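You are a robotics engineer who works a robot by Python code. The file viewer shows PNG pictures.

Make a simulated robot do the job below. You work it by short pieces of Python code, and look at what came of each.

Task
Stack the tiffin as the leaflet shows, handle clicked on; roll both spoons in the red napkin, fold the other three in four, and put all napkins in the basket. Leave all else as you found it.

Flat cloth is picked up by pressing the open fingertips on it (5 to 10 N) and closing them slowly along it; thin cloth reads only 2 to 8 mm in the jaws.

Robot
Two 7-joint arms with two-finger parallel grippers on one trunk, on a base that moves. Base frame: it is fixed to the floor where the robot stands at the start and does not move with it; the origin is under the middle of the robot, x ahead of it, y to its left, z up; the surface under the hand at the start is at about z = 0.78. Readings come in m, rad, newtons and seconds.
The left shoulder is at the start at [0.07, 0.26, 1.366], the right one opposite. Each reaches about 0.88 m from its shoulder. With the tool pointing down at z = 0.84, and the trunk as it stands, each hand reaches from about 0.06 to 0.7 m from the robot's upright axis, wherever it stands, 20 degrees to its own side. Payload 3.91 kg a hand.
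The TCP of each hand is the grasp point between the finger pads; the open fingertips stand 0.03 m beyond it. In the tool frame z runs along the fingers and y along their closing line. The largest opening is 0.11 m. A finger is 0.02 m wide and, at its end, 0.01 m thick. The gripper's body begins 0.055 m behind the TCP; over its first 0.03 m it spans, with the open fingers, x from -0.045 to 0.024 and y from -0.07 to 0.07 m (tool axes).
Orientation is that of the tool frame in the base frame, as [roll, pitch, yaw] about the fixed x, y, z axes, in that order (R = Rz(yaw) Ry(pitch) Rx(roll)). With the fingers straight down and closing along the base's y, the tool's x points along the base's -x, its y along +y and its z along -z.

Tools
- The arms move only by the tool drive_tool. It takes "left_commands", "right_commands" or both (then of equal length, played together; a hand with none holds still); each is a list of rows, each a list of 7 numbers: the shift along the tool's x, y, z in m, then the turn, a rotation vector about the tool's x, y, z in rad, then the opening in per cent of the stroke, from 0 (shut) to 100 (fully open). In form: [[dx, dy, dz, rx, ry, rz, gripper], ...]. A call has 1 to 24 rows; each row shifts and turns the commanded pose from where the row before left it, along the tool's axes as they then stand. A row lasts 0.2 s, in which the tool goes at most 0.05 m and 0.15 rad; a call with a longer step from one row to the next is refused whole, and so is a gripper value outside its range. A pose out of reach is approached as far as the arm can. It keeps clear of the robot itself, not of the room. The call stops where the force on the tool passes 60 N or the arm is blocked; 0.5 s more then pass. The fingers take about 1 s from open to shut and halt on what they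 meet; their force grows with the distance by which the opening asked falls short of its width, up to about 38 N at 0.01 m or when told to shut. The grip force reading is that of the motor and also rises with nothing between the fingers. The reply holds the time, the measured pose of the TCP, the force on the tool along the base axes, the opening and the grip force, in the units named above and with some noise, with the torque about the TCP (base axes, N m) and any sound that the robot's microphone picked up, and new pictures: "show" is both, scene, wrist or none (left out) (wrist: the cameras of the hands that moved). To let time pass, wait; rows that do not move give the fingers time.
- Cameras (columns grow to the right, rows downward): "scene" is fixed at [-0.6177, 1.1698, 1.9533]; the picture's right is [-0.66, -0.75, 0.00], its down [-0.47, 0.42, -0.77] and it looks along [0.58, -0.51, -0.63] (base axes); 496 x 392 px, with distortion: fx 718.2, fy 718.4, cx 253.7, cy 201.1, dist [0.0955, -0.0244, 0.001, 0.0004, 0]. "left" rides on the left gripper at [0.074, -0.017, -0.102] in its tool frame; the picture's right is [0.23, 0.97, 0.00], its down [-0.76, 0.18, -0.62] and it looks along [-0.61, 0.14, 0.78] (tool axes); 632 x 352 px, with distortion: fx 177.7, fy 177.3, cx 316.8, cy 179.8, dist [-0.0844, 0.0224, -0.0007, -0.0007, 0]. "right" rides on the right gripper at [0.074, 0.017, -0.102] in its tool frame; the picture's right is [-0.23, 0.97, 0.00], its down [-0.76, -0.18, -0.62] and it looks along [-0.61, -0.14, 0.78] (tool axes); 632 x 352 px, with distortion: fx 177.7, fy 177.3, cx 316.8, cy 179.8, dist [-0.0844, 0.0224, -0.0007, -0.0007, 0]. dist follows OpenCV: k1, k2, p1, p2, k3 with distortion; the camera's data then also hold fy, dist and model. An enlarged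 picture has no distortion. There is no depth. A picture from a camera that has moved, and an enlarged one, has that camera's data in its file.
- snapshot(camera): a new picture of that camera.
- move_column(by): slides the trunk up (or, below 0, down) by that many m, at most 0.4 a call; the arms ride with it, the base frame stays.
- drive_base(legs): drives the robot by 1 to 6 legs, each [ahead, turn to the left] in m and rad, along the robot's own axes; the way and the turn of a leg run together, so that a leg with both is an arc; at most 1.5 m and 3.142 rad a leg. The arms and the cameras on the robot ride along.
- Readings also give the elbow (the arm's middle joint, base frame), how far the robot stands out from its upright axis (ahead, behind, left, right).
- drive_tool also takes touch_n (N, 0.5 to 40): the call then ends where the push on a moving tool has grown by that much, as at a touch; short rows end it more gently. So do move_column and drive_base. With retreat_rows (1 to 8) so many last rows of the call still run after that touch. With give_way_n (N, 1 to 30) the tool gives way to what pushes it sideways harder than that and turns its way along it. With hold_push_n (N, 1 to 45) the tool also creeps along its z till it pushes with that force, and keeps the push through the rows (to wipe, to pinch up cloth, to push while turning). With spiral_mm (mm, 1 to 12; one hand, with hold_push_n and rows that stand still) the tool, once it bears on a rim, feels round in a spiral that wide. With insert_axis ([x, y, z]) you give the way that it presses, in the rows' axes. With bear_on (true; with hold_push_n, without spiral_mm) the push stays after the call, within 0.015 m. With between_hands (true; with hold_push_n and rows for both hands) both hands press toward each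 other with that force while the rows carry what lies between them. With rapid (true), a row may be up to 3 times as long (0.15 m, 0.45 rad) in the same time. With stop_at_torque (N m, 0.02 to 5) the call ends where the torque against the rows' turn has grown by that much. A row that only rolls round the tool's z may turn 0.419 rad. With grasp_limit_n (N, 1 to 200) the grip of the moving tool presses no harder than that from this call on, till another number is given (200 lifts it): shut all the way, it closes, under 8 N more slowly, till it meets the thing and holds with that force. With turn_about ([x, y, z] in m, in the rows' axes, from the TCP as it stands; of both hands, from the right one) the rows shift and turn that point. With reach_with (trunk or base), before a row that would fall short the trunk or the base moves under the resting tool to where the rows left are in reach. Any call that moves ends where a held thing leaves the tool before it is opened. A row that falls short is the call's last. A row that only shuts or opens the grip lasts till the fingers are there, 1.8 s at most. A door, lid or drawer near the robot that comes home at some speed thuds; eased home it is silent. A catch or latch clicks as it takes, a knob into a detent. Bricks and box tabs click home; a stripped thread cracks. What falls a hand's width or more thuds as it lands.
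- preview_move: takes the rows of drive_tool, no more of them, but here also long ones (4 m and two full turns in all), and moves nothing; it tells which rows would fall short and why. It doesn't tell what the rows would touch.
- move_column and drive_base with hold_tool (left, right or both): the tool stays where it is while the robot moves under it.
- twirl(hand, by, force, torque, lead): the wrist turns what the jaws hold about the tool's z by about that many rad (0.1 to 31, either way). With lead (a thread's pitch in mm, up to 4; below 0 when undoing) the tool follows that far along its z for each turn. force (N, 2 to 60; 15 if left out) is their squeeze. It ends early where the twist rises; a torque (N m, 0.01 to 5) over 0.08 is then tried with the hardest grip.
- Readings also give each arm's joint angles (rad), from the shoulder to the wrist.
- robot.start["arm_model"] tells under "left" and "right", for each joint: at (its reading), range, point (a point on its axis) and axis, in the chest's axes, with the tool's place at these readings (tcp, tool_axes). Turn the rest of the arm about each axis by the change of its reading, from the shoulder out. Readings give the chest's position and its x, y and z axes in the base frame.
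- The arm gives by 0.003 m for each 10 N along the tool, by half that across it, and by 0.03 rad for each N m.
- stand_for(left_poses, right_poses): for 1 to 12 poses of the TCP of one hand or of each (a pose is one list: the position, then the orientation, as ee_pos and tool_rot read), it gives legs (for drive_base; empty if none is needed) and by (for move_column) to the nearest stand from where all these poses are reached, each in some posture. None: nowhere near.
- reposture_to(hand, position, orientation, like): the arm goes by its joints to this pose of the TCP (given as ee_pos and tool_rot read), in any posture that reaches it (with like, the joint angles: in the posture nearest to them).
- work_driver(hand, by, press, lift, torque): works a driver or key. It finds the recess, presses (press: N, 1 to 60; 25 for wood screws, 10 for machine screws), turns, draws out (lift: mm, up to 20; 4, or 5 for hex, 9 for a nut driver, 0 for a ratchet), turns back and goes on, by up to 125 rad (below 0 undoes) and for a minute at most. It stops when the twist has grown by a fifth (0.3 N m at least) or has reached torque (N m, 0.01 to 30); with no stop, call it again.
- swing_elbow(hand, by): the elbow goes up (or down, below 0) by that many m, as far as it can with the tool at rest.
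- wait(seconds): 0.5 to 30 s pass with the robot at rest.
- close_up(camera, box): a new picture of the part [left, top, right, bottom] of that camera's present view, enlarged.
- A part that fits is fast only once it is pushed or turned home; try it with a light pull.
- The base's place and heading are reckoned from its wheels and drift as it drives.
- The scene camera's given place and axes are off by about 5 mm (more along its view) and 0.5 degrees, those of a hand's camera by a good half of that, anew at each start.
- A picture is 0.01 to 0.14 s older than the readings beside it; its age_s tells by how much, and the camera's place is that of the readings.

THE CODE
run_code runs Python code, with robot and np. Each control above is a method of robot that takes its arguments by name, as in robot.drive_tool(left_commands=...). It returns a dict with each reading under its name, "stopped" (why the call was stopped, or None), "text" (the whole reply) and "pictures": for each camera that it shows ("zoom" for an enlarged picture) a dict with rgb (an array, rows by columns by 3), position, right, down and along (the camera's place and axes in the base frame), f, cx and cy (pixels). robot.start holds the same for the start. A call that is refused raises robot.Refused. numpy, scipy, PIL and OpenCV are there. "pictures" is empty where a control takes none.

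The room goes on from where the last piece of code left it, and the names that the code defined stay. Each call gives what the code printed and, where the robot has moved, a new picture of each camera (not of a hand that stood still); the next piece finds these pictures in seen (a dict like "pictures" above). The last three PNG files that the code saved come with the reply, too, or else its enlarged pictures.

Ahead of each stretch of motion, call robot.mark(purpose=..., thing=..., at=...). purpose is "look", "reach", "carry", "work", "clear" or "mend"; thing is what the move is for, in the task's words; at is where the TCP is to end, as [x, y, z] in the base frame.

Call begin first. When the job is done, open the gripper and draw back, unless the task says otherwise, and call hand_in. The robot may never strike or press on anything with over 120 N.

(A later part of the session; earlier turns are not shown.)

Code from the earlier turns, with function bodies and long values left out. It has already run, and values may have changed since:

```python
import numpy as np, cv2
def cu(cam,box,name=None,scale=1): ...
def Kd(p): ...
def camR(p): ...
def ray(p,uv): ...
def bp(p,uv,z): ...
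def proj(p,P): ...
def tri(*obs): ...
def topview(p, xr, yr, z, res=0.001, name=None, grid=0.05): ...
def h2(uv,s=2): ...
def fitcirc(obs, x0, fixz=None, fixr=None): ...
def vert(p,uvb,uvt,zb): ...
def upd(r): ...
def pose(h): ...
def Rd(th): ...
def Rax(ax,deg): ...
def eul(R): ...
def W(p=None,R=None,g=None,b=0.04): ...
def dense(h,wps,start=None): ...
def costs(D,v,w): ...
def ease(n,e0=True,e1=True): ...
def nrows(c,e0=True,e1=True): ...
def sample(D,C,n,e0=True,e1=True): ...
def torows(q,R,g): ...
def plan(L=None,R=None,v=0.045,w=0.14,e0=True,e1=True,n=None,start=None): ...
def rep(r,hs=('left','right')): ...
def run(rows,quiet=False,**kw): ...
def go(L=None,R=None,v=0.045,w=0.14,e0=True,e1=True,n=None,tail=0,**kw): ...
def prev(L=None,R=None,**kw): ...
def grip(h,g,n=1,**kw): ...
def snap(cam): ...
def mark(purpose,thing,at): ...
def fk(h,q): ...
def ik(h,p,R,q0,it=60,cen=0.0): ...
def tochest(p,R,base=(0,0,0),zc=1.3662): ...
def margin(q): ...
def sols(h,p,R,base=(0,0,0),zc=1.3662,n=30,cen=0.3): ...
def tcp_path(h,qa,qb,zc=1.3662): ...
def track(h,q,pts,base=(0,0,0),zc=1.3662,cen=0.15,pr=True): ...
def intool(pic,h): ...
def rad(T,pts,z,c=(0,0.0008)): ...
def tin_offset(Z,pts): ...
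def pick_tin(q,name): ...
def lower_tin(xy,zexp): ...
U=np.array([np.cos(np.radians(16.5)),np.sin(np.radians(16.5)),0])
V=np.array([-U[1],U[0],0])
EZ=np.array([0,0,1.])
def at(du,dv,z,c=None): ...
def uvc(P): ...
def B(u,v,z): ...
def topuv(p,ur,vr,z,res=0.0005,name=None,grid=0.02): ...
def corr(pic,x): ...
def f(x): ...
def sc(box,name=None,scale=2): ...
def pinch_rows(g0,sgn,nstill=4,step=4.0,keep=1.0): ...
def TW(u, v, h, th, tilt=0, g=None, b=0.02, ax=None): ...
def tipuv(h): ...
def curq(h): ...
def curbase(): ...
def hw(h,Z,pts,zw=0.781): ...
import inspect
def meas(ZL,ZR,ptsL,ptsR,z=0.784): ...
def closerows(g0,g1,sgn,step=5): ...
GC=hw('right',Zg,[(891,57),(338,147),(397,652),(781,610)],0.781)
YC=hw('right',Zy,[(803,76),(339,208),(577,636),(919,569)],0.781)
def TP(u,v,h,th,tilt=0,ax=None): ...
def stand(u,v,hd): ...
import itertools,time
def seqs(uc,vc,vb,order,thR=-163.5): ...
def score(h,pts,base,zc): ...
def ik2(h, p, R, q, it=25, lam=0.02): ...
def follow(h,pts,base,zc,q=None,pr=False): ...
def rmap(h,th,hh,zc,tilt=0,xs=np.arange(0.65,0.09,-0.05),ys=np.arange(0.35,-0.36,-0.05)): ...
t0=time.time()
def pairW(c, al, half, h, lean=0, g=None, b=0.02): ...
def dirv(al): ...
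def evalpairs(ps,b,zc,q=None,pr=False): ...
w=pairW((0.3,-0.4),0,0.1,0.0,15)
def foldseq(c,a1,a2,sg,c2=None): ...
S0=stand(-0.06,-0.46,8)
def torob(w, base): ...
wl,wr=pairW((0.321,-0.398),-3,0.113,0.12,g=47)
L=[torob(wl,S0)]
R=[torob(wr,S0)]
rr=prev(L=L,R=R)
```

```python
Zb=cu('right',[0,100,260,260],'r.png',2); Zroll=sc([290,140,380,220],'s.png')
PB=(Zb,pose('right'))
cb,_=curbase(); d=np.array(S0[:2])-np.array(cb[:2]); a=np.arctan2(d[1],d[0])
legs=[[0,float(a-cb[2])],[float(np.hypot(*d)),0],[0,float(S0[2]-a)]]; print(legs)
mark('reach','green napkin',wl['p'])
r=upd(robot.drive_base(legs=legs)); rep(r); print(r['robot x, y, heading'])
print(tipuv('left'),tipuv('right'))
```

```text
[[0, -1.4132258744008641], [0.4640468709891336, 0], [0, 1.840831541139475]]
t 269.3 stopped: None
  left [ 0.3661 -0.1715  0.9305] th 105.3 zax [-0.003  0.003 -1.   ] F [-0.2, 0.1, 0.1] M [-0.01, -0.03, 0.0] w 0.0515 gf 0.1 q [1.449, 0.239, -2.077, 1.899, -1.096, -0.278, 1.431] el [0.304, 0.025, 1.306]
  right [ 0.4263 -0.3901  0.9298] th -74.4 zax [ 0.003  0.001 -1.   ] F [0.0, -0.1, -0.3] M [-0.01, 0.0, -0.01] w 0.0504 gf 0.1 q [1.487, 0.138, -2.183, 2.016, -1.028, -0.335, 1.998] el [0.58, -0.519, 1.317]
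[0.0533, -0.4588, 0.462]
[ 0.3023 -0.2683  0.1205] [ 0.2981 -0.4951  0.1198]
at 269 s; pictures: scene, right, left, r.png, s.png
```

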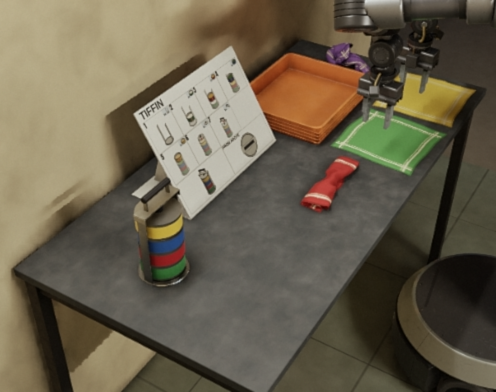

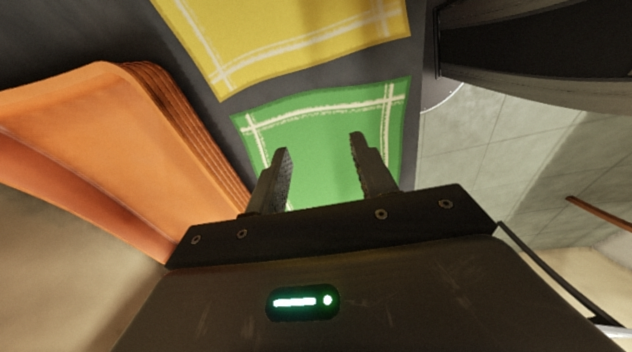

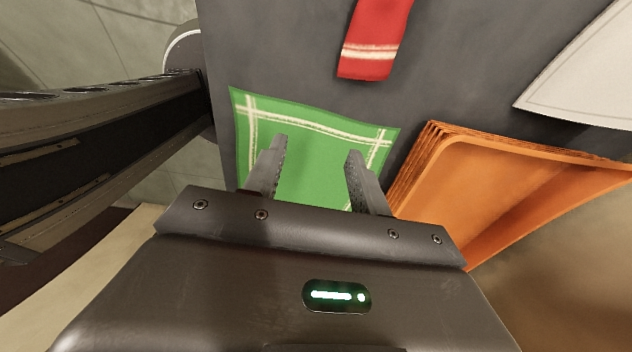

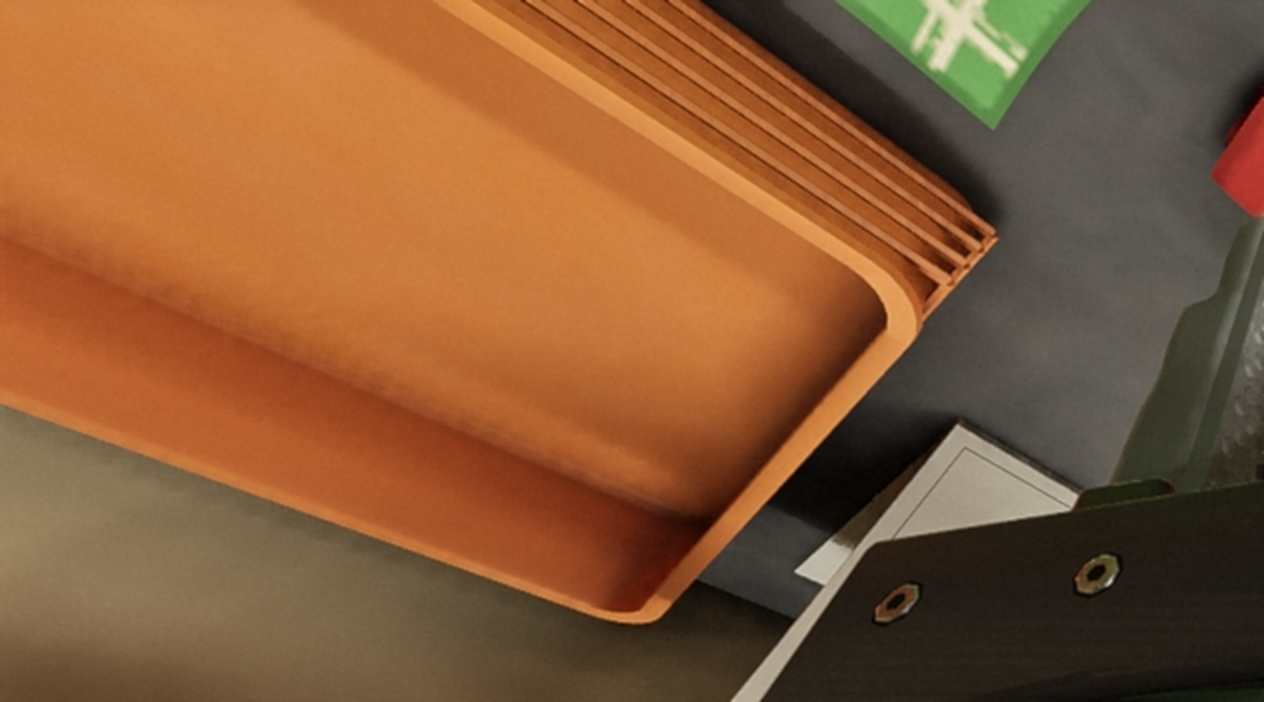

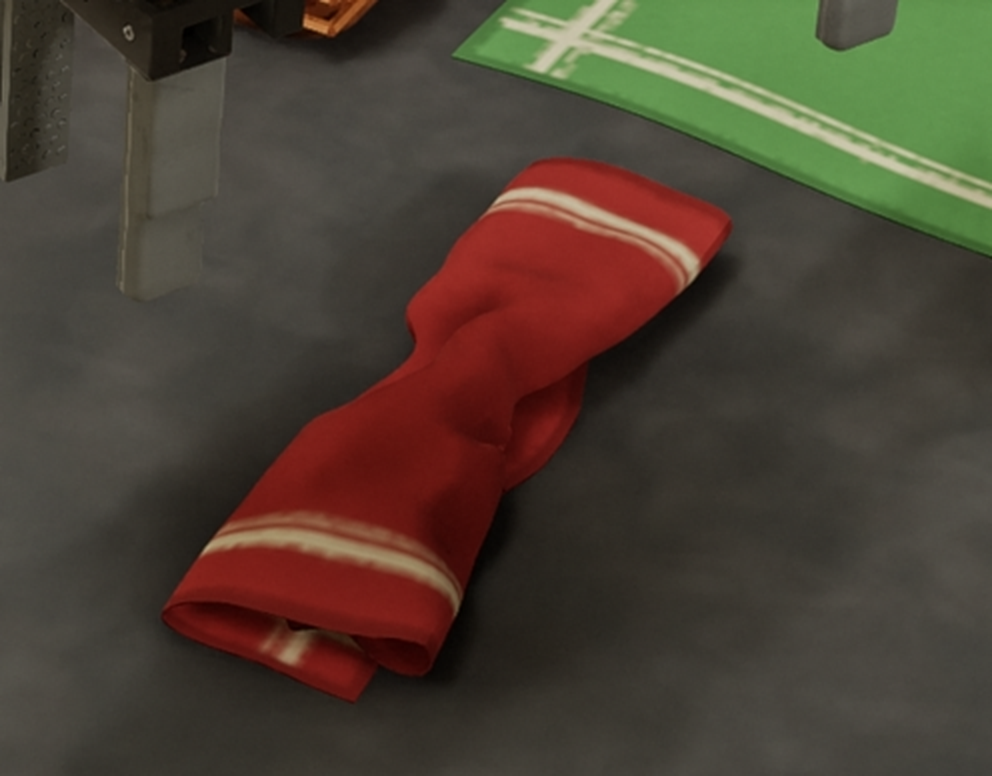

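```python
ZL=cu('left',[200,60,440,195],'l.png',2); ZR=cu('right',[200,50,440,185],'r.png',2)
Z=sc([240,25,400,150],'s.png')
```

```text
at 269 s; pictures: l.png, r.png, s.png
```

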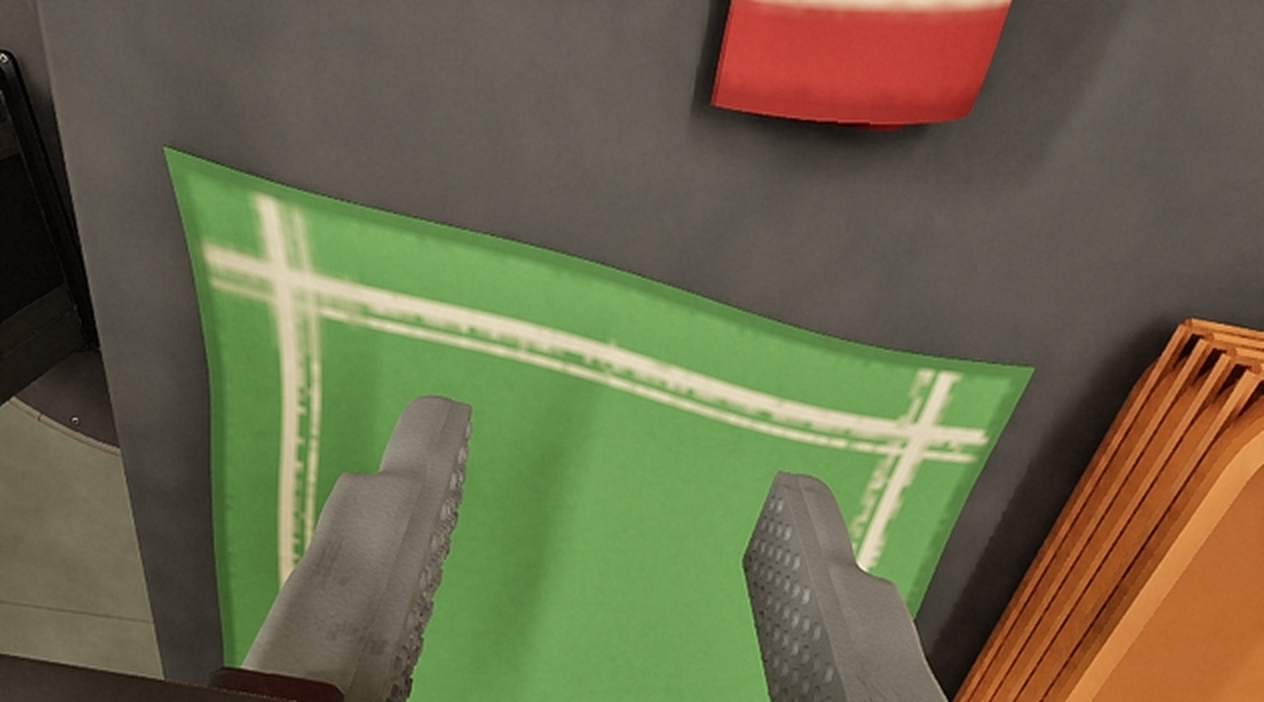

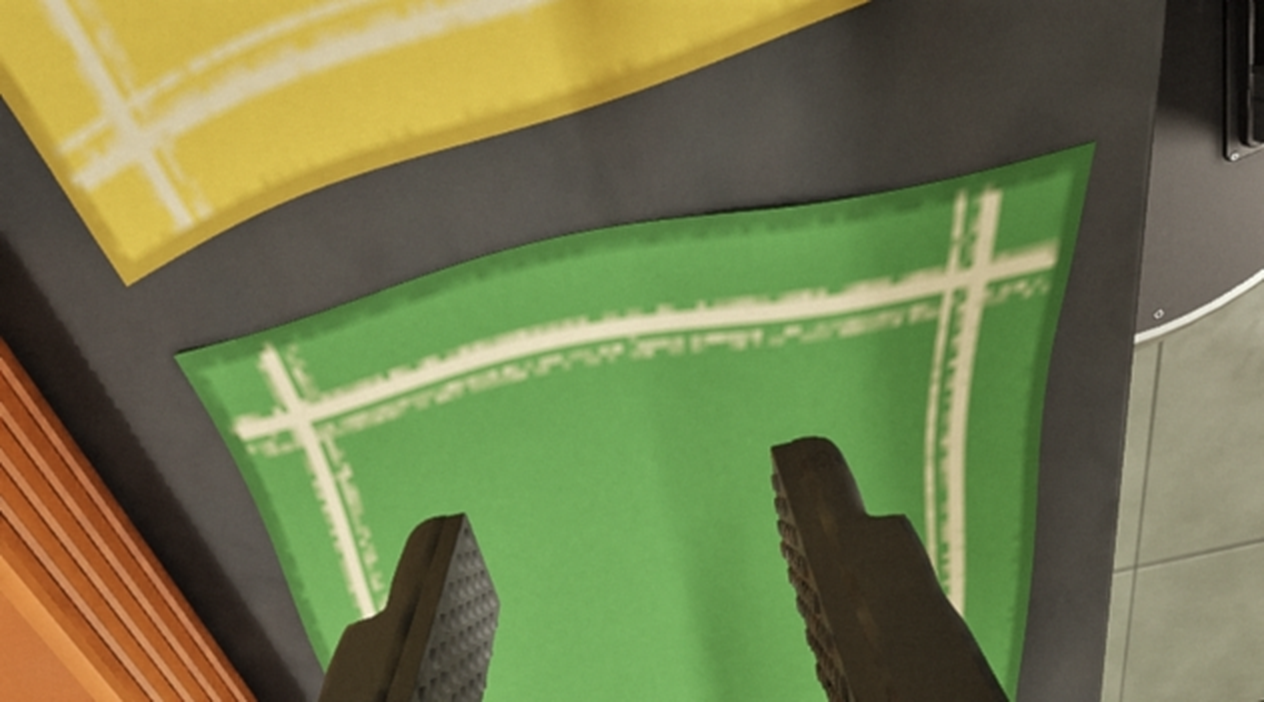

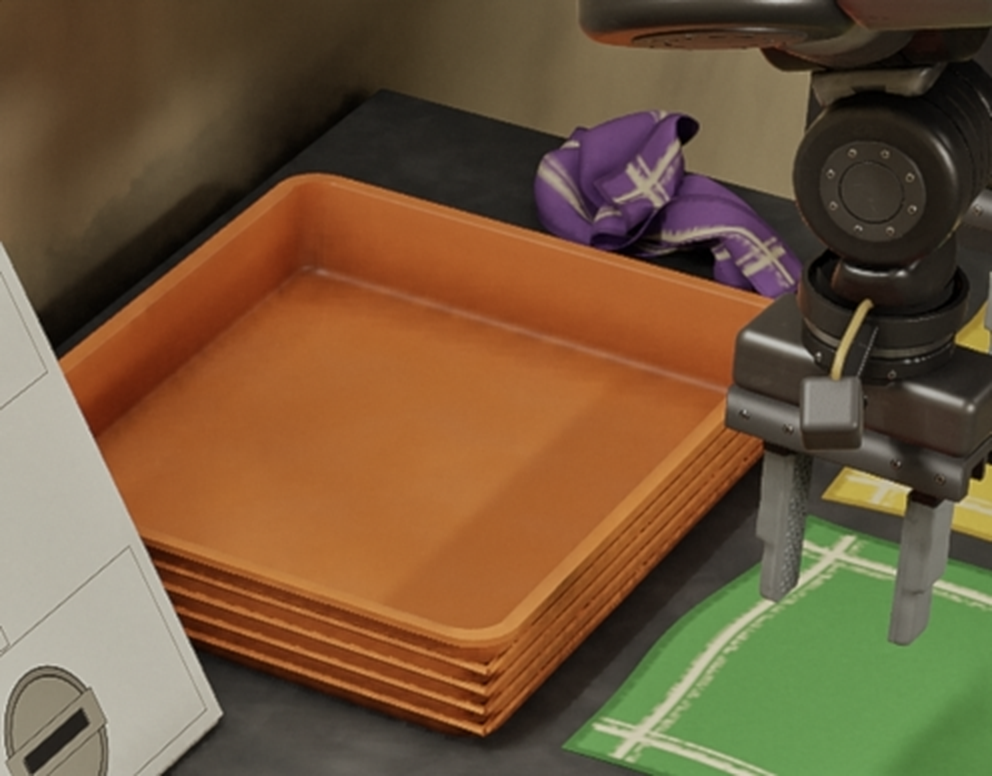

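```python
gl=hw('left',ZL,[(163,147),(1034,368),(620,268)],0.781); gr=hw('right',ZR,[(1096,142),(175,355),(660,218)],0.781)
print(gl.round(4),gr.round(4)); print('before',GC.round(4))
print('yellow FL',hw('right',ZR,[(128,287)],0.781).round(4),YC[3].round(4))
print('basket NL foot',hw('left',ZL,[(1188,320)],0.787).round(4))
print('scene green FL, FR',uvc(bp(Z,h2([(562,747),(808,518)]),0.781)).round(4))
print('floor',uvc(bp(Z,h2([(310,268),(725,388),(100,435)]),0.785)).round(3))
print('rim inner',uvc(bp(Z,h2([(305,180),(770,302),(65,372),(490,632),(725,398),(140,530)]),0.84)).round(3))
print('rim outer',uvc(bp(Z,h2([(305,174),(60,360),(490,648)]),0.84)).round(3))
```

```text
[[ 0.181  -0.2602  0.781 ]
 [ 0.4302 -0.2671  0.781 ]
 [ 0.3028 -0.2649  0.781 ]] [[ 0.1748 -0.5098  0.781 ]
 [ 0.4262 -0.5184  0.781 ]
 [ 0.2834 -0.5193  0.781 ]]
before [[ 0.2009 -0.2671  0.781 ]
 [ 0.1896 -0.5153  0.781 ]
 [ 0.4405 -0.5298  0.781 ]
 [ 0.452  -0.2814  0.781 ]]
yellow FL [[ 0.4286 -0.538   0.781 ]] [ 0.4423 -0.55    0.781 ]
basket NL foot [[ 0.4622 -0.2436  0.787 ]]
scene green FL, FR [[ 0.4518 -0.2764  0.781 ]
 [ 0.44   -0.5229  0.781 ]]
floor [[ 0.775 -0.608  0.785]
 [ 0.528 -0.611  0.785]
 [ 0.778 -0.396  0.785]]
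rim inner [[ 0.776 -0.602  0.84 ]
 [ 0.509 -0.613  0.84 ]
 [ 0.776 -0.359  0.84 ]
 [ 0.486 -0.262  0.84 ]
 [ 0.487 -0.513  0.84 ]
 [ 0.668 -0.252  0.84 ]]
rim outer [[ 0.78  -0.608  0.84 ]
 [ 0.785 -0.368  0.84 ]
 [ 0.48  -0.251  0.84 ]]
at 269 s; pictures: none, as the robot has not moved
```

```python
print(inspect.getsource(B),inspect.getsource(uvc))
U0,V0=U.copy(),V.copy()
def uvs(P):   # scene-camera points -> table coordinates
    P=np.atleast_2d(P); return np.c_[P@U0,P@V0,P[:,2]]
FR={'O':np.zeros(3),'TH':16.5}
def B(u,v,z): return FR['O']+u*U+v*V+z*EZ
def uvc(P):
    P=np.atleast_2d(P)-FR['O']; return np.c_[P@U,P@V,P[:,2]]
def refit(true,seen_uv):
    global U,V
    true=np.array(true,float)[:,:2]; P=np.array([B(a[0],a[1],0)[:2] for a in seen_uv])
    a=true-true.mean(0); b=P-P.mean(0)
    th=np.arctan2((a[:,0]*b[:,1]-a[:,1]*b[:,0]).sum(),(a*b).sum())
    U=np.array([np.cos(th),np.sin(th),0]); V=np.array([-np.sin(th),np.cos(th),0])
    FR['TH']=np.degrees(th); FR['O']=np.r_[P.mean(0),0]-true.mean(0)[0]*U-true.mean(0)[1]*V
    print(FR,'res',(uvc(np.c_[P,np.zeros(len(P))])[:,:2]-true).round(4).tolist())
def topuv(p,ur,vr,z,res=0.0005,name=None,grid=0.02,scene=False):
    q=dict(p); M=np.array([U0,V0,EZ] if scene else [U,V,EZ])
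    q['position']=M@(np.array(p['position'])-(0 if scene else FR['O']))
    for k in ('right','down','along'): q[k]=M@np.array(p[k])
    return topview(q,ur,vr,z,res,name,grid)
def HW(u,v,h,al,lean=0,g=None,b=0.02,ax=None):  # al: table-frame angle of the tool's x
    return TW(u,v,h,FR['TH']+al,lean,g,b,ax)
def pairW(c,al,half,h,lean=0,g=None,b=0.02):
    a=np.radians(al); n=np.array([-np.sin(a),np.cos(a)]); c=np.array(c,float)
    ax=n[0]*U+n[1]*V; l=c+half*n; r_=c-half*n
    return (HW(l[0],l[1],h,90+al,lean,g,b,ax),HW(r_[0],r_[1],h,-90+al,lean,g,b,ax))
def stand(u,v,hd): p=B(u,v,0); return (p[0],p[1],np.radians(FR['TH']+hd))
def where():
    cb,zc=curbase(); return np.r_[uvc([cb[0],cb[1],0])[0,:2],np.degrees(cb[2])-FR['TH'],zc].round(3)
def LR(ps): return dict(L=[p[0] for p in ps],R=[p[1] for p in ps])
refit([(0.201,-0.264),(0.452,-0.2765),(0.19,-0.510),(0.44,-0.523)],[gl[0],gl[1],gr[0],gr[1]])
gl=hw('left',ZL,[(163,147),(1034,368),(620,268),(660,282)],0.781); gr=hw('right',ZR,[(1096,142),(175,355),(620,223),(580,230)],0.781)
print(gl.round(4),gr.round(4),where())
for a2,sg in ((-35,-1),(-25,-1),(35,-1),(-45,-1)):
    ps=foldseq((0.321,-0.394),-3,a2,sg)
    print(a2,sg); rr=prev(**LR(ps[:4]),v=0.04)
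    a3=a2+90 if a2<0 else a2-90
    rr=prev(**LR(ps[3:]),v=0.04)
```

```text
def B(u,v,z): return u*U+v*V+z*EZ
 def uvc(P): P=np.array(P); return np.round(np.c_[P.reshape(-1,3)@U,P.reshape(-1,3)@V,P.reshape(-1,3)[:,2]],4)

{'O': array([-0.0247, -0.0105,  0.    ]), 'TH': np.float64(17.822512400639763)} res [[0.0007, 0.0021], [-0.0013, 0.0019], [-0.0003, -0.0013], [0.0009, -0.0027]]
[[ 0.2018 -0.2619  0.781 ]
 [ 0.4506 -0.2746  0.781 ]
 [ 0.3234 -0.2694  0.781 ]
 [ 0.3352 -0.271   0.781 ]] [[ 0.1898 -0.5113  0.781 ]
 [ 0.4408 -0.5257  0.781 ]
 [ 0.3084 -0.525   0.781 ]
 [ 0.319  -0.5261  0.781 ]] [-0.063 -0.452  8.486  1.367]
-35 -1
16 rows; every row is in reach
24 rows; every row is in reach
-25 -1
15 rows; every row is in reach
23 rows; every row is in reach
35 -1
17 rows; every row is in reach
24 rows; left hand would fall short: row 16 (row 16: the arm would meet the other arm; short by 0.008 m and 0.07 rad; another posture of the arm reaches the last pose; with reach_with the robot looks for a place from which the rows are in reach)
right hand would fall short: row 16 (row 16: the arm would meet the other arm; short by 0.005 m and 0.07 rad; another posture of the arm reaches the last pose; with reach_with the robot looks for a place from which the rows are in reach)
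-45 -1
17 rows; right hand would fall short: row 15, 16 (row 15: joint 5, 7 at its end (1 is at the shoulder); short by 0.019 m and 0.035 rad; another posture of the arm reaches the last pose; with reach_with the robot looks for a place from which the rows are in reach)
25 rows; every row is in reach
at 269 s; pictures: scene
```

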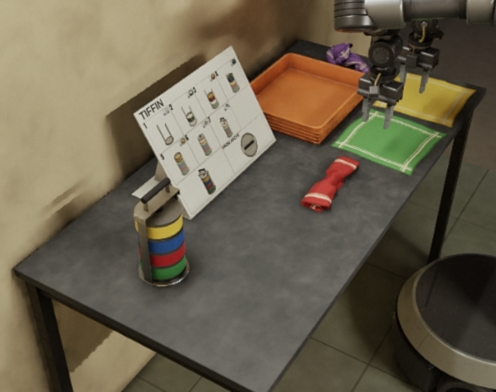

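```python
def ends2pair(l,r_):
    l=np.array(l,float); r_=np.array(r_,float); d=l-r_
    return (l+r_)/2, np.degrees(np.arctan2(-d[0],d[1])), np.linalg.norm(d)/2
c,al,half=ends2pair((0.3258,-0.281),(0.3158,-0.5145)); print(c,al,half)
ps=[pairW(c,al,half,0.03,g=47,b=0.01),pairW(c,al,half,0.0022,g=47)]
mark('reach','green napkin',ps[-1][0]['p'])
r=go(**LR(ps),v=0.03)
print(tipuv('left'),tipuv('right'))
ZL=cu('left',[230,90,430,220],'l.png',2); ZR=cu('right',[200,90,400,220],'r.png',2)
```

```text
[ 0.3208 -0.3977] -2.452282185076827 0.11685701733314946
t 271.0 stopped: None
  left [ 0.3718 -0.1784  0.8122] th 105.2 zax [-0.001 -0.002 -1.   ] F [-0.3, 0.1, 0.0] M [-0.02, -0.05, -0.01] w 0.0515 gf 0.0 q [1.213, 0.176, -2.155, 1.559, -0.916, -0.342, 1.178] el [0.294, -0.005, 1.219]
  right [ 0.433  -0.4044  0.8118] th -74.4 zax [ 0.004 -0.001 -1.   ] F [0.1, 0.0, -0.1] M [-0.01, 0.02, -0.01] w 0.0504 gf 0.0 q [1.183, 0.202, -2.168, 1.702, -0.939, -0.463, 1.653] el [0.56, -0.557, 1.208]
  TEXT: left joints allow a turn about the tool's z of: [4.363, -2.094] | right joints allow a turn about the tool's z of: [1.571, -4.712]
[ 0.3261 -0.2813  0.0022] [ 0.3153 -0.5152  0.0018]
at 271 s; pictures: scene, right, left, l.png, r.png
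```

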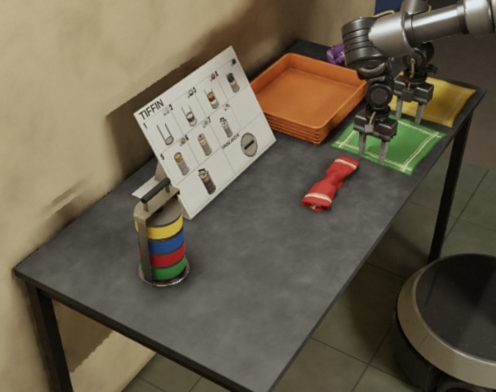

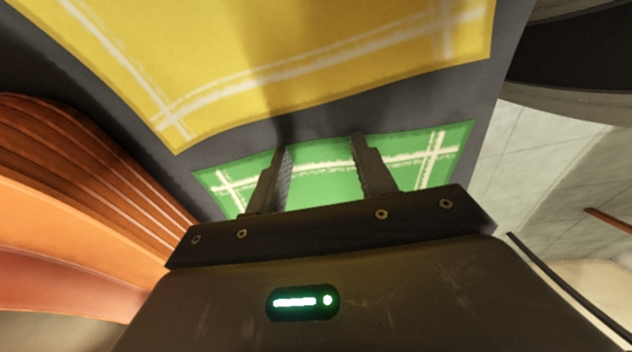

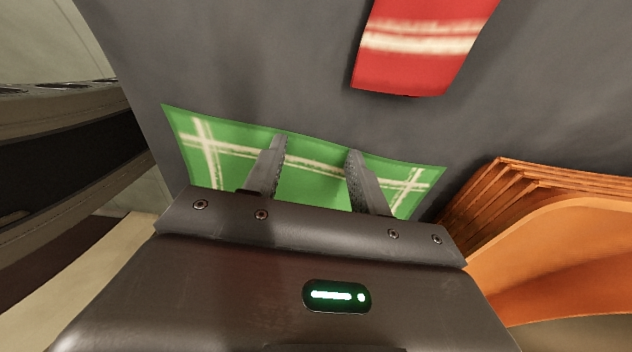

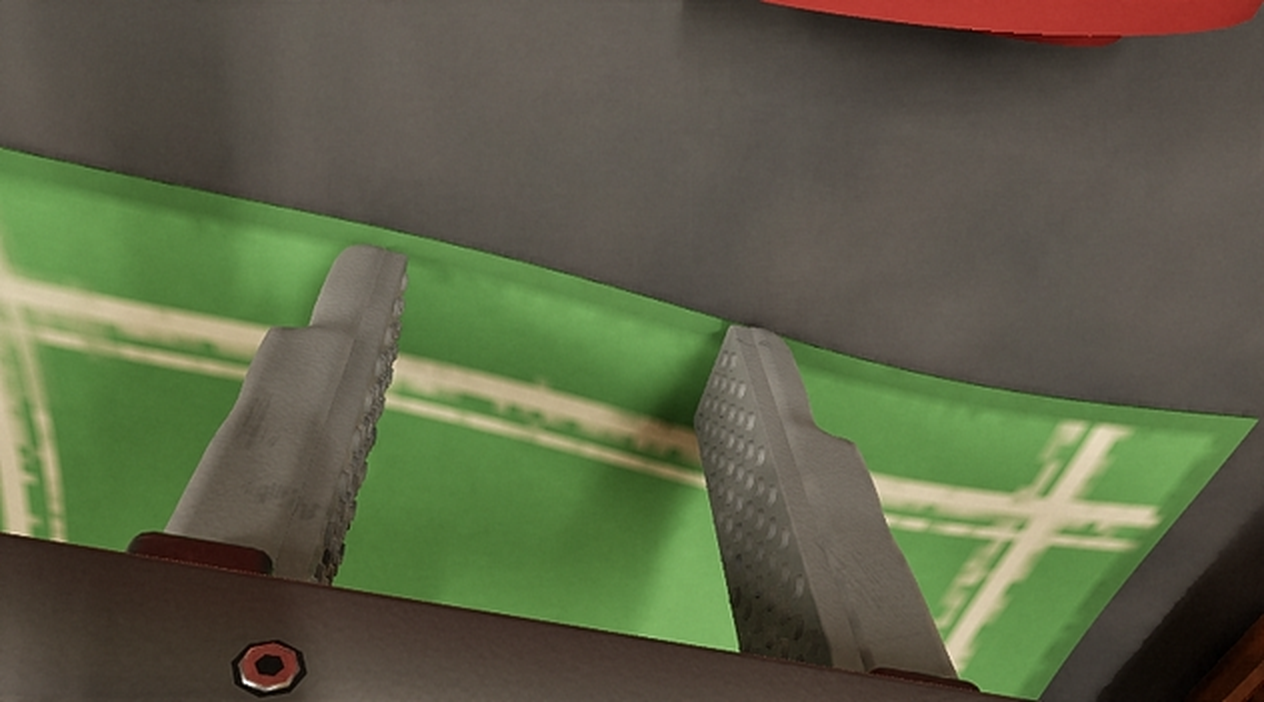

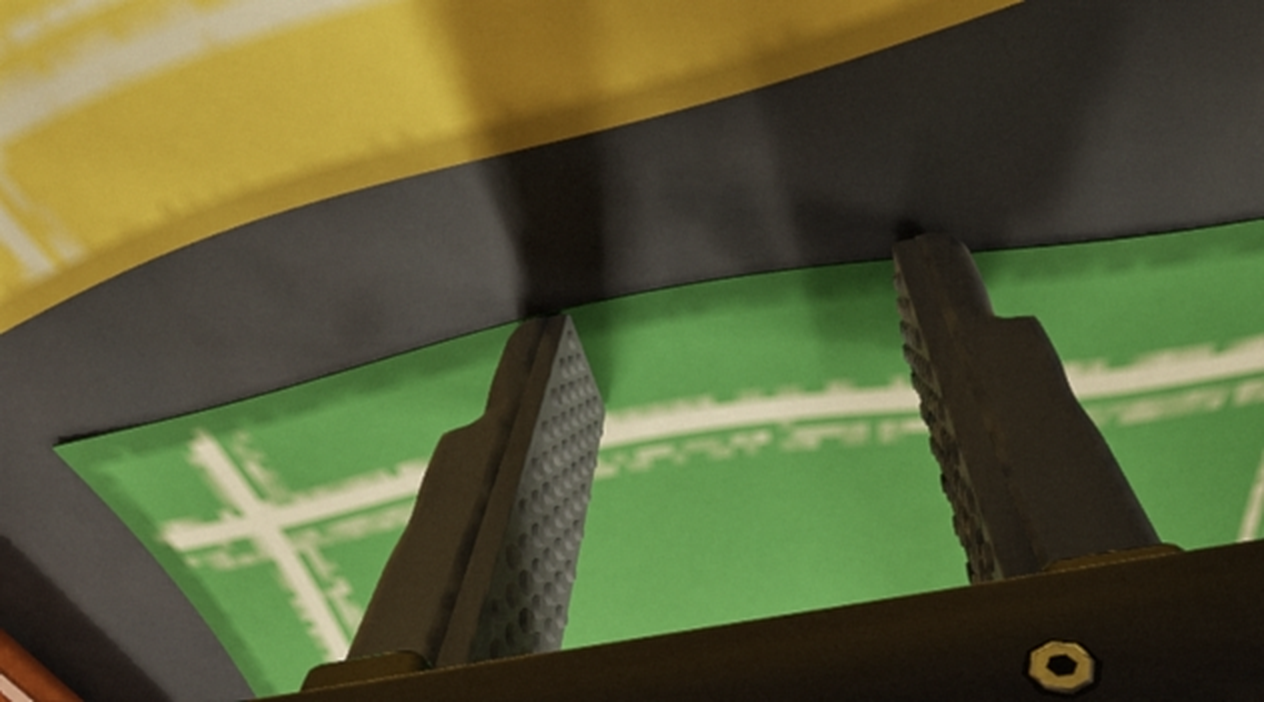

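```python
mark('work','green napkin',pose('left')[0])
r=run({'left':pinch_rows(47,+1,step=5,keep=0),'right':pinch_rows(47,-1,step=5,keep=0)},hold_push_n=6.5)
print(tipuv('left'),tipuv('right'))
ZL=cu('left',[200,80,440,215],'l.png',2); ZR=cu('right',[200,80,440,215],'r.png',2)
Z=sc([325,85,455,185],'s.png')
```

```text
t 295.5 stopped: None
  left [ 0.3716 -0.1788  0.8112] th 105.3 zax [ 0.006 -0.    -1.   ] F [0.0, -0.3, 7.5] M [-0.04, -0.01, 0.0] w 0.0022 gf 19.3 q [1.201, 0.182, -2.136, 1.553, -0.925, -0.356, 1.169] el [0.292, -0.004, 1.215]
  right [ 0.433  -0.4035  0.8113] th -74.7 zax [-0.004  0.001 -1.   ] F [-1.2, -0.2, 7.3] M [0.01, 0.01, -0.01] w 0.0022 gf 26.5 q [1.171, 0.211, -2.147, 1.689, -0.948, -0.457, 1.639] el [0.56, -0.56, 1.205]
  TEXT: left joints allow a turn about the tool's z of: [4.363, -2.094] | right joints allow a turn about the tool's z of: [1.571, -4.712]
[ 0.326  -0.2816  0.0012] [ 0.3154 -0.5142  0.0013]
at 296 s; pictures: scene, right, left, l.png, r.png, s.png
```

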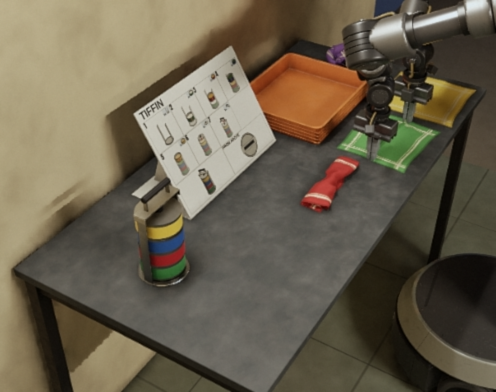

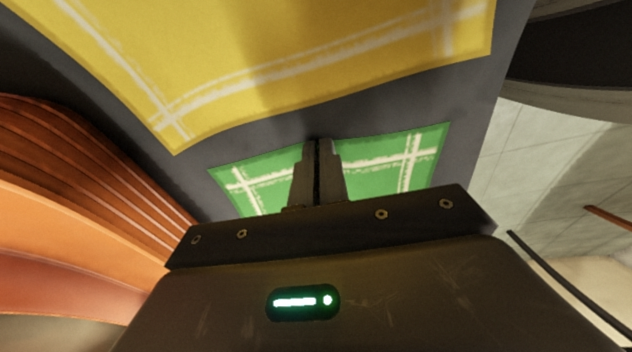

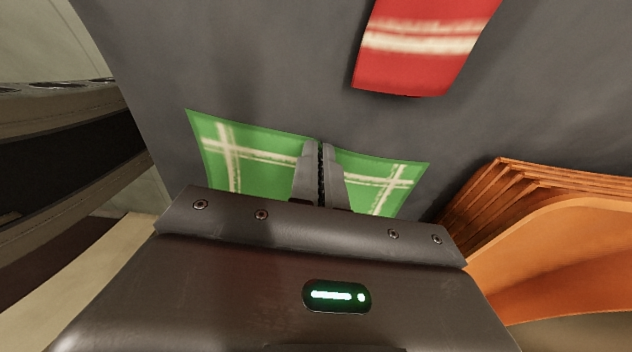

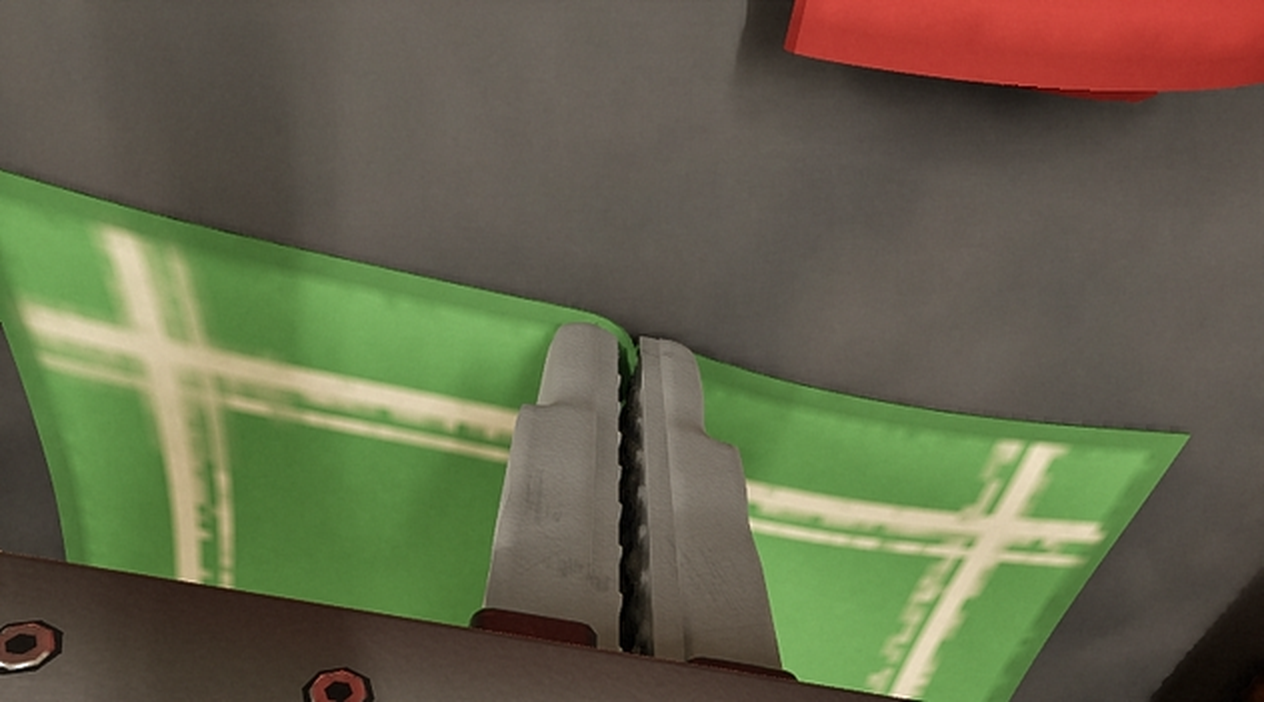

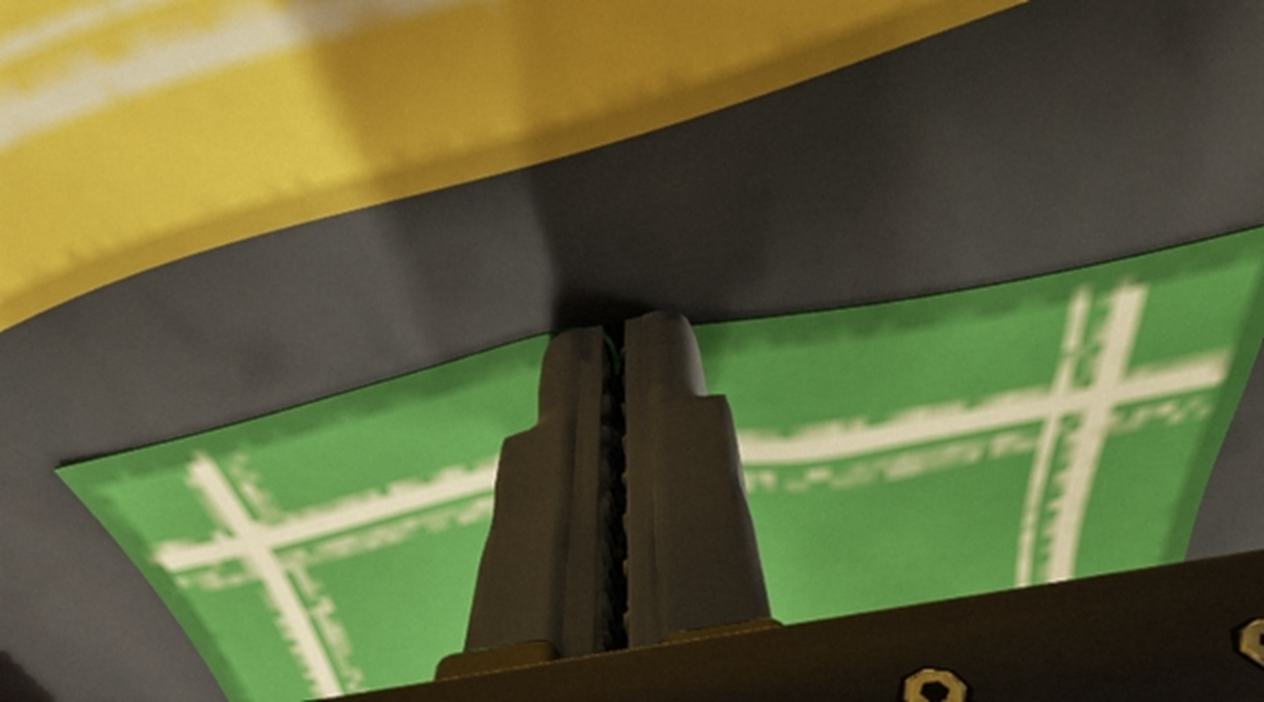

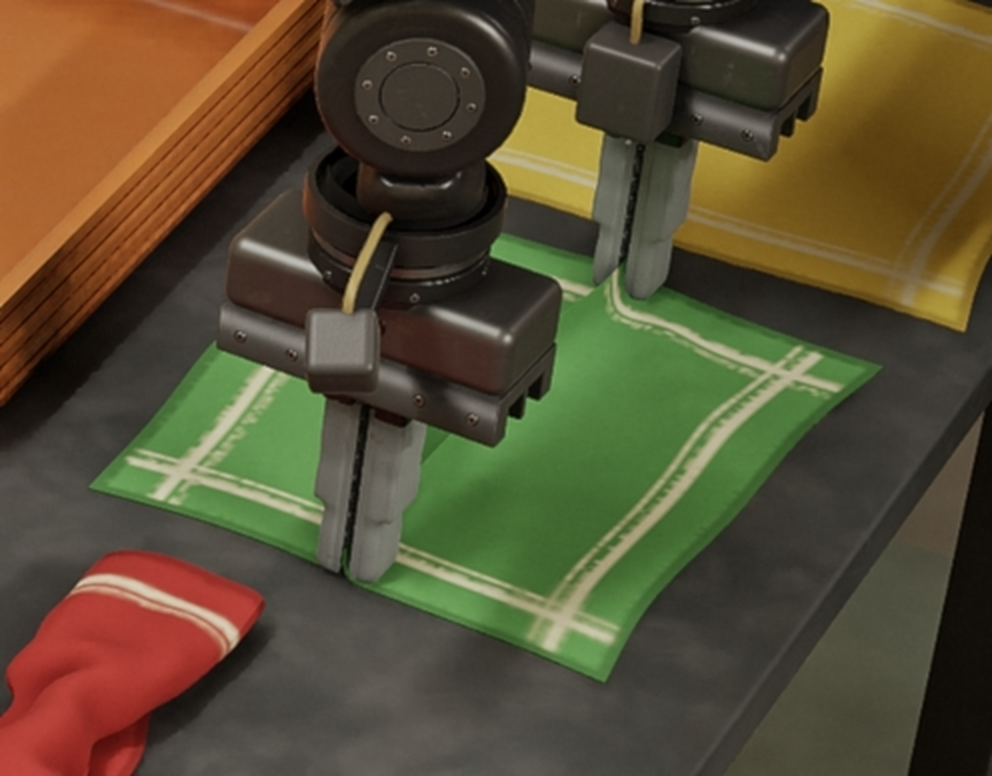

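```python
def lerp_pairs(c0,a0,h0,c1,a1,h1,half,n=4,l0=0,l1=0,b=0.02):
    return [pairW(np.array(c0)*(1-s)+np.array(c1)*s,a0*(1-s)+a1*s,half,h0*(1-s)+h1*s,l0*(1-s)+l1*s,b=b) for s in np.linspace(0,1,n+1)[1:]]
def curpair(): return ends2pair(tipuv('left')[:2],tipuv('right')[:2])
c,al,half=curpair(); half+=0.0005
a2=-25; d=-dirv(a2); c2=np.array([0.325,-0.39])
ps=[pairW(c,al,half,0.05),pairW(c,al,half,0.10,b=0.02)]+lerp_pairs(c,al,0.125,c2-0.075*d,a2,0.125,half,3,b=0.01)
rr=prev(**LR(ps),v=0.025)
if 'fall short' not in rr['text']:
    mark('work','green napkin',ps[-1][0]['p'])
    r=go(**LR(ps),v=0.025)
    print(tipuv('left'),tipuv('right'))
    ZL=cu('left',[200,80,440,215],'l.png',2); ZR=cu('right',[200,80,440,215],'r.png',2)
    Z=sc([315,65,455,175],'s.png')
```

```text
11 rows; every row is in reach
t 299.0 stopped: None
  left [ 0.493  -0.1749  0.9311] th 82.8 zax [-0.006 -0.001 -1.   ] F [-0.4, -1.2, 0.0] M [-0.04, -0.04, 0.02] w 0.0022 gf 19.0 q [1.477, 0.042, -2.086, 1.37, -1.045, 0.01, 0.77] el [0.343, -0.039, 1.315]
  right [ 0.4636 -0.4074  0.9319] th -97.0 zax [ 0.004 -0.    -1.   ] F [0.0, 0.9, -0.3] M [0.05, -0.02, 0.01] w 0.0022 gf 26.5 q [1.393, 0.305, -2.002, 1.976, -1.185, -0.347, 2.222] el [0.594, -0.58, 1.288]
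  TEXT: left joints allow a turn about the tool's z of: [4.014, -2.443] | right joints allow a turn about the tool's z of: [0.698, -5.236]
[ 0.4424 -0.315   0.1211] [ 0.3435 -0.5274  0.1219]
at 299 s; pictures: scene, right, left, l.png, r.png, s.png
```

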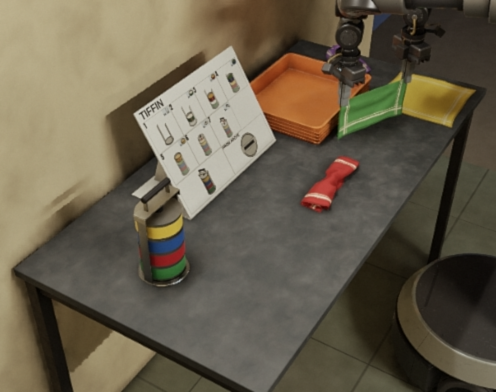

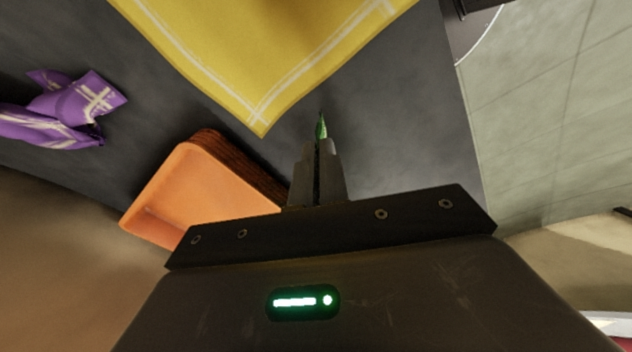

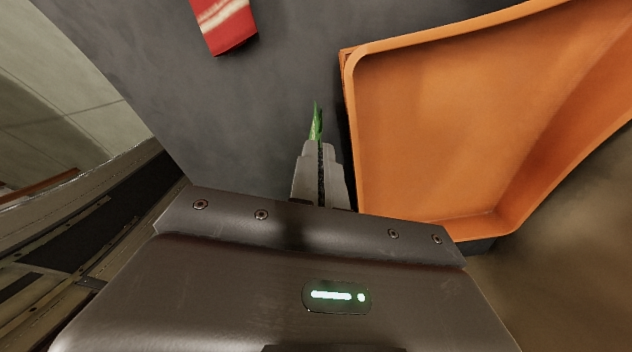

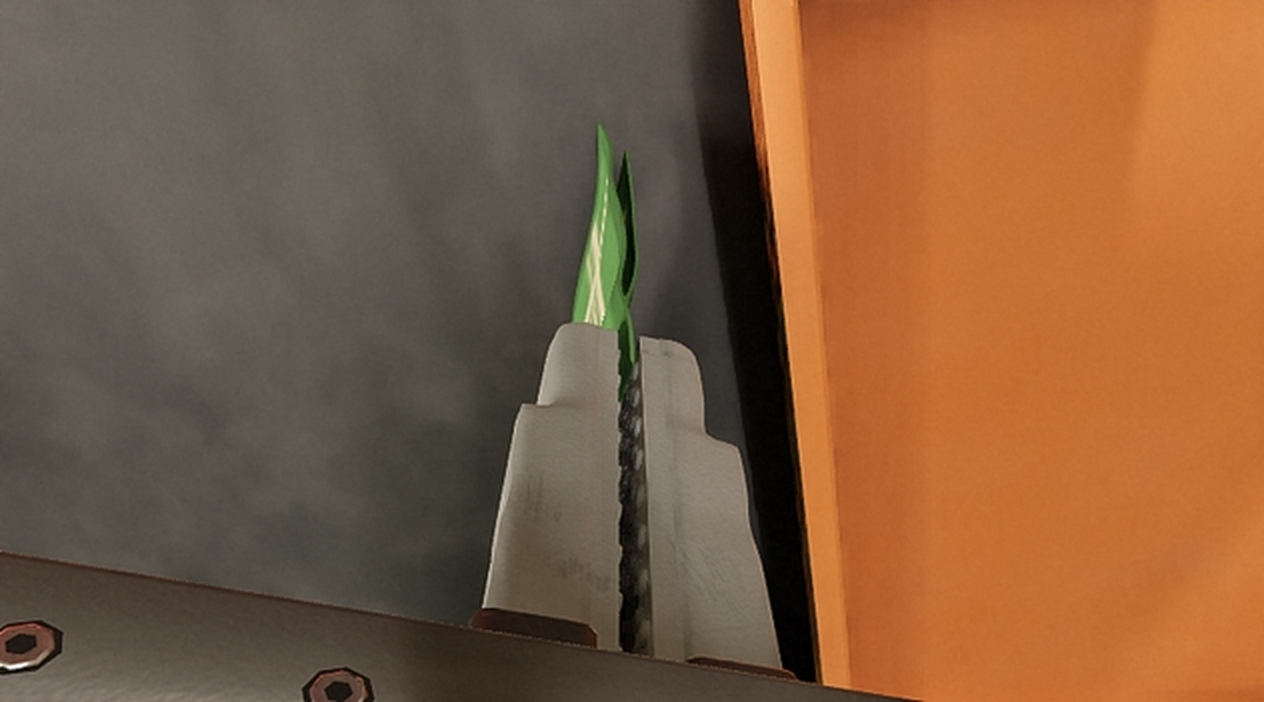

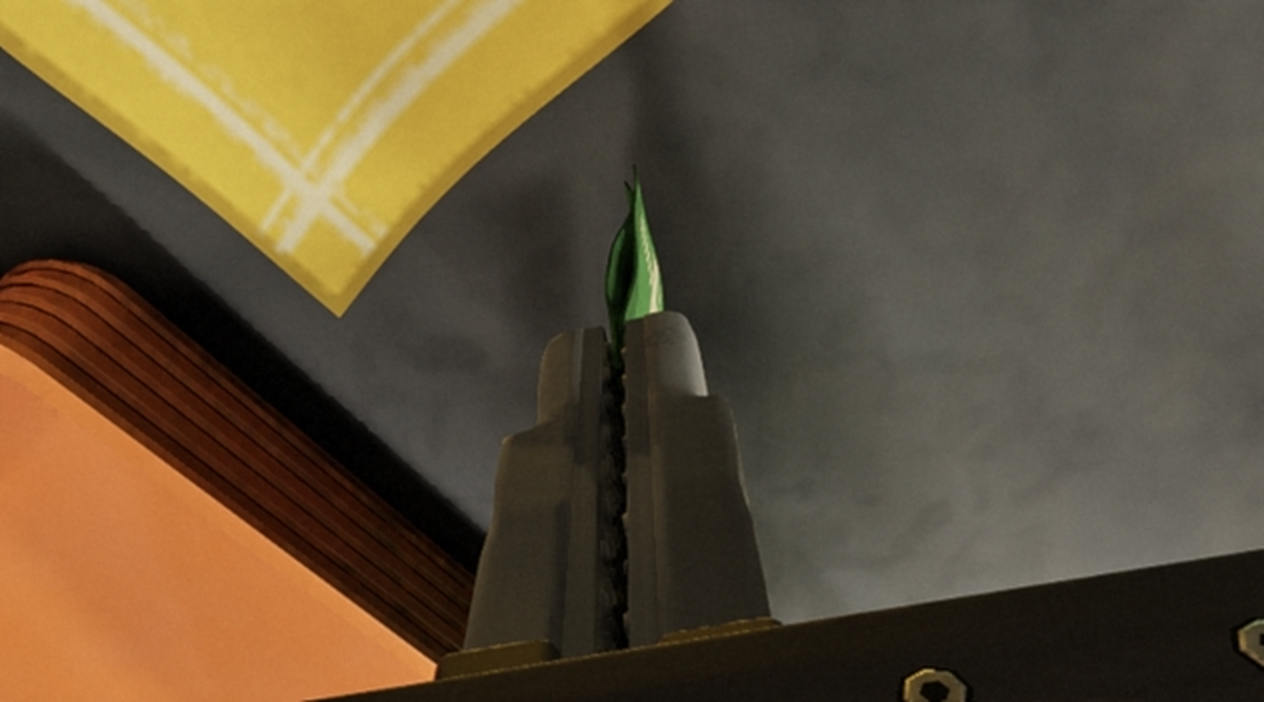

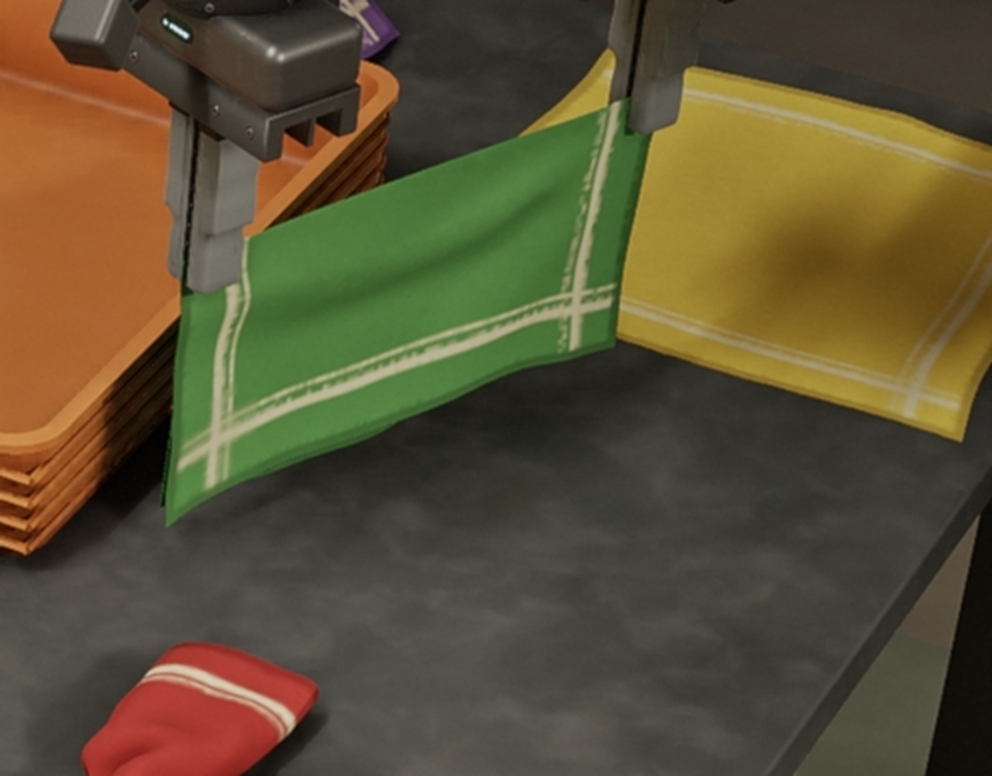

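```python
def laydown(c0,al,half,sg,h0=0.0,L=0.11,lean=20,travel=0.125):
    d=sg*dirv(al); c0=np.array(c0)
    return [pairW(c0+0.012*d,al,half,h0+L-0.003,0,b=0.008),pairW(c0+0.5*travel*d,al,half,h0+0.56*L,sg*lean*0.4,b=0.02),pairW(c0+travel*d,al,half,h0+0.016,sg*lean)]
c0=c2-0.075*d
ps=laydown(c0,a2,half,-1)
rr=prev(**LR(ps),v=0.02)
if 'fall short' not in rr['text']:
    mark('work','green napkin',ps[-1][0]['p'])
    r=go(**LR(ps),v=0.02)
    print(tipuv('left'),tipuv('right'))
    ZL=cu('left',[200,80,440,215],'l.png',2); ZR=cu('right',[200,80,440,215],'r.png',2)
    Z=sc([320,80,460,190],'s.png')
```

```text
11 rows; every row is in reach
t 302.1 stopped: None
  left [ 0.3586 -0.1583  0.8245] th 82.9 zax [ 0.338 -0.04  -0.94 ] F [-0.1, -1.3, 0.2] M [0.0, 0.0, 0.01] w 0.0022 gf 19.6 q [1.168, 0.414, -2.19, 1.829, -0.529, -0.759, 0.541] el [0.232, 0.063, 1.209]
  right [ 0.3305 -0.3905  0.8242] th -97.3 zax [ 0.34  -0.048 -0.939] F [0.6, 1.1, -0.7] M [0.02, 0.04, 0.01] w 0.0022 gf 26.7 q [1.079, -0.281, -2.349, 1.768, -1.449, -0.698, 2.913] el [0.449, -0.413, 1.178]
  TEXT: left joints allow a turn about the tool's z of: [3.665, -5.061] | right joints allow a turn about the tool's z of: [0.0, -1.396]
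[ 0.329  -0.2623  0.0163] [ 0.2311 -0.475   0.016 ]
at 302 s; pictures: scene, right, left, l.png, r.png, s.png
```

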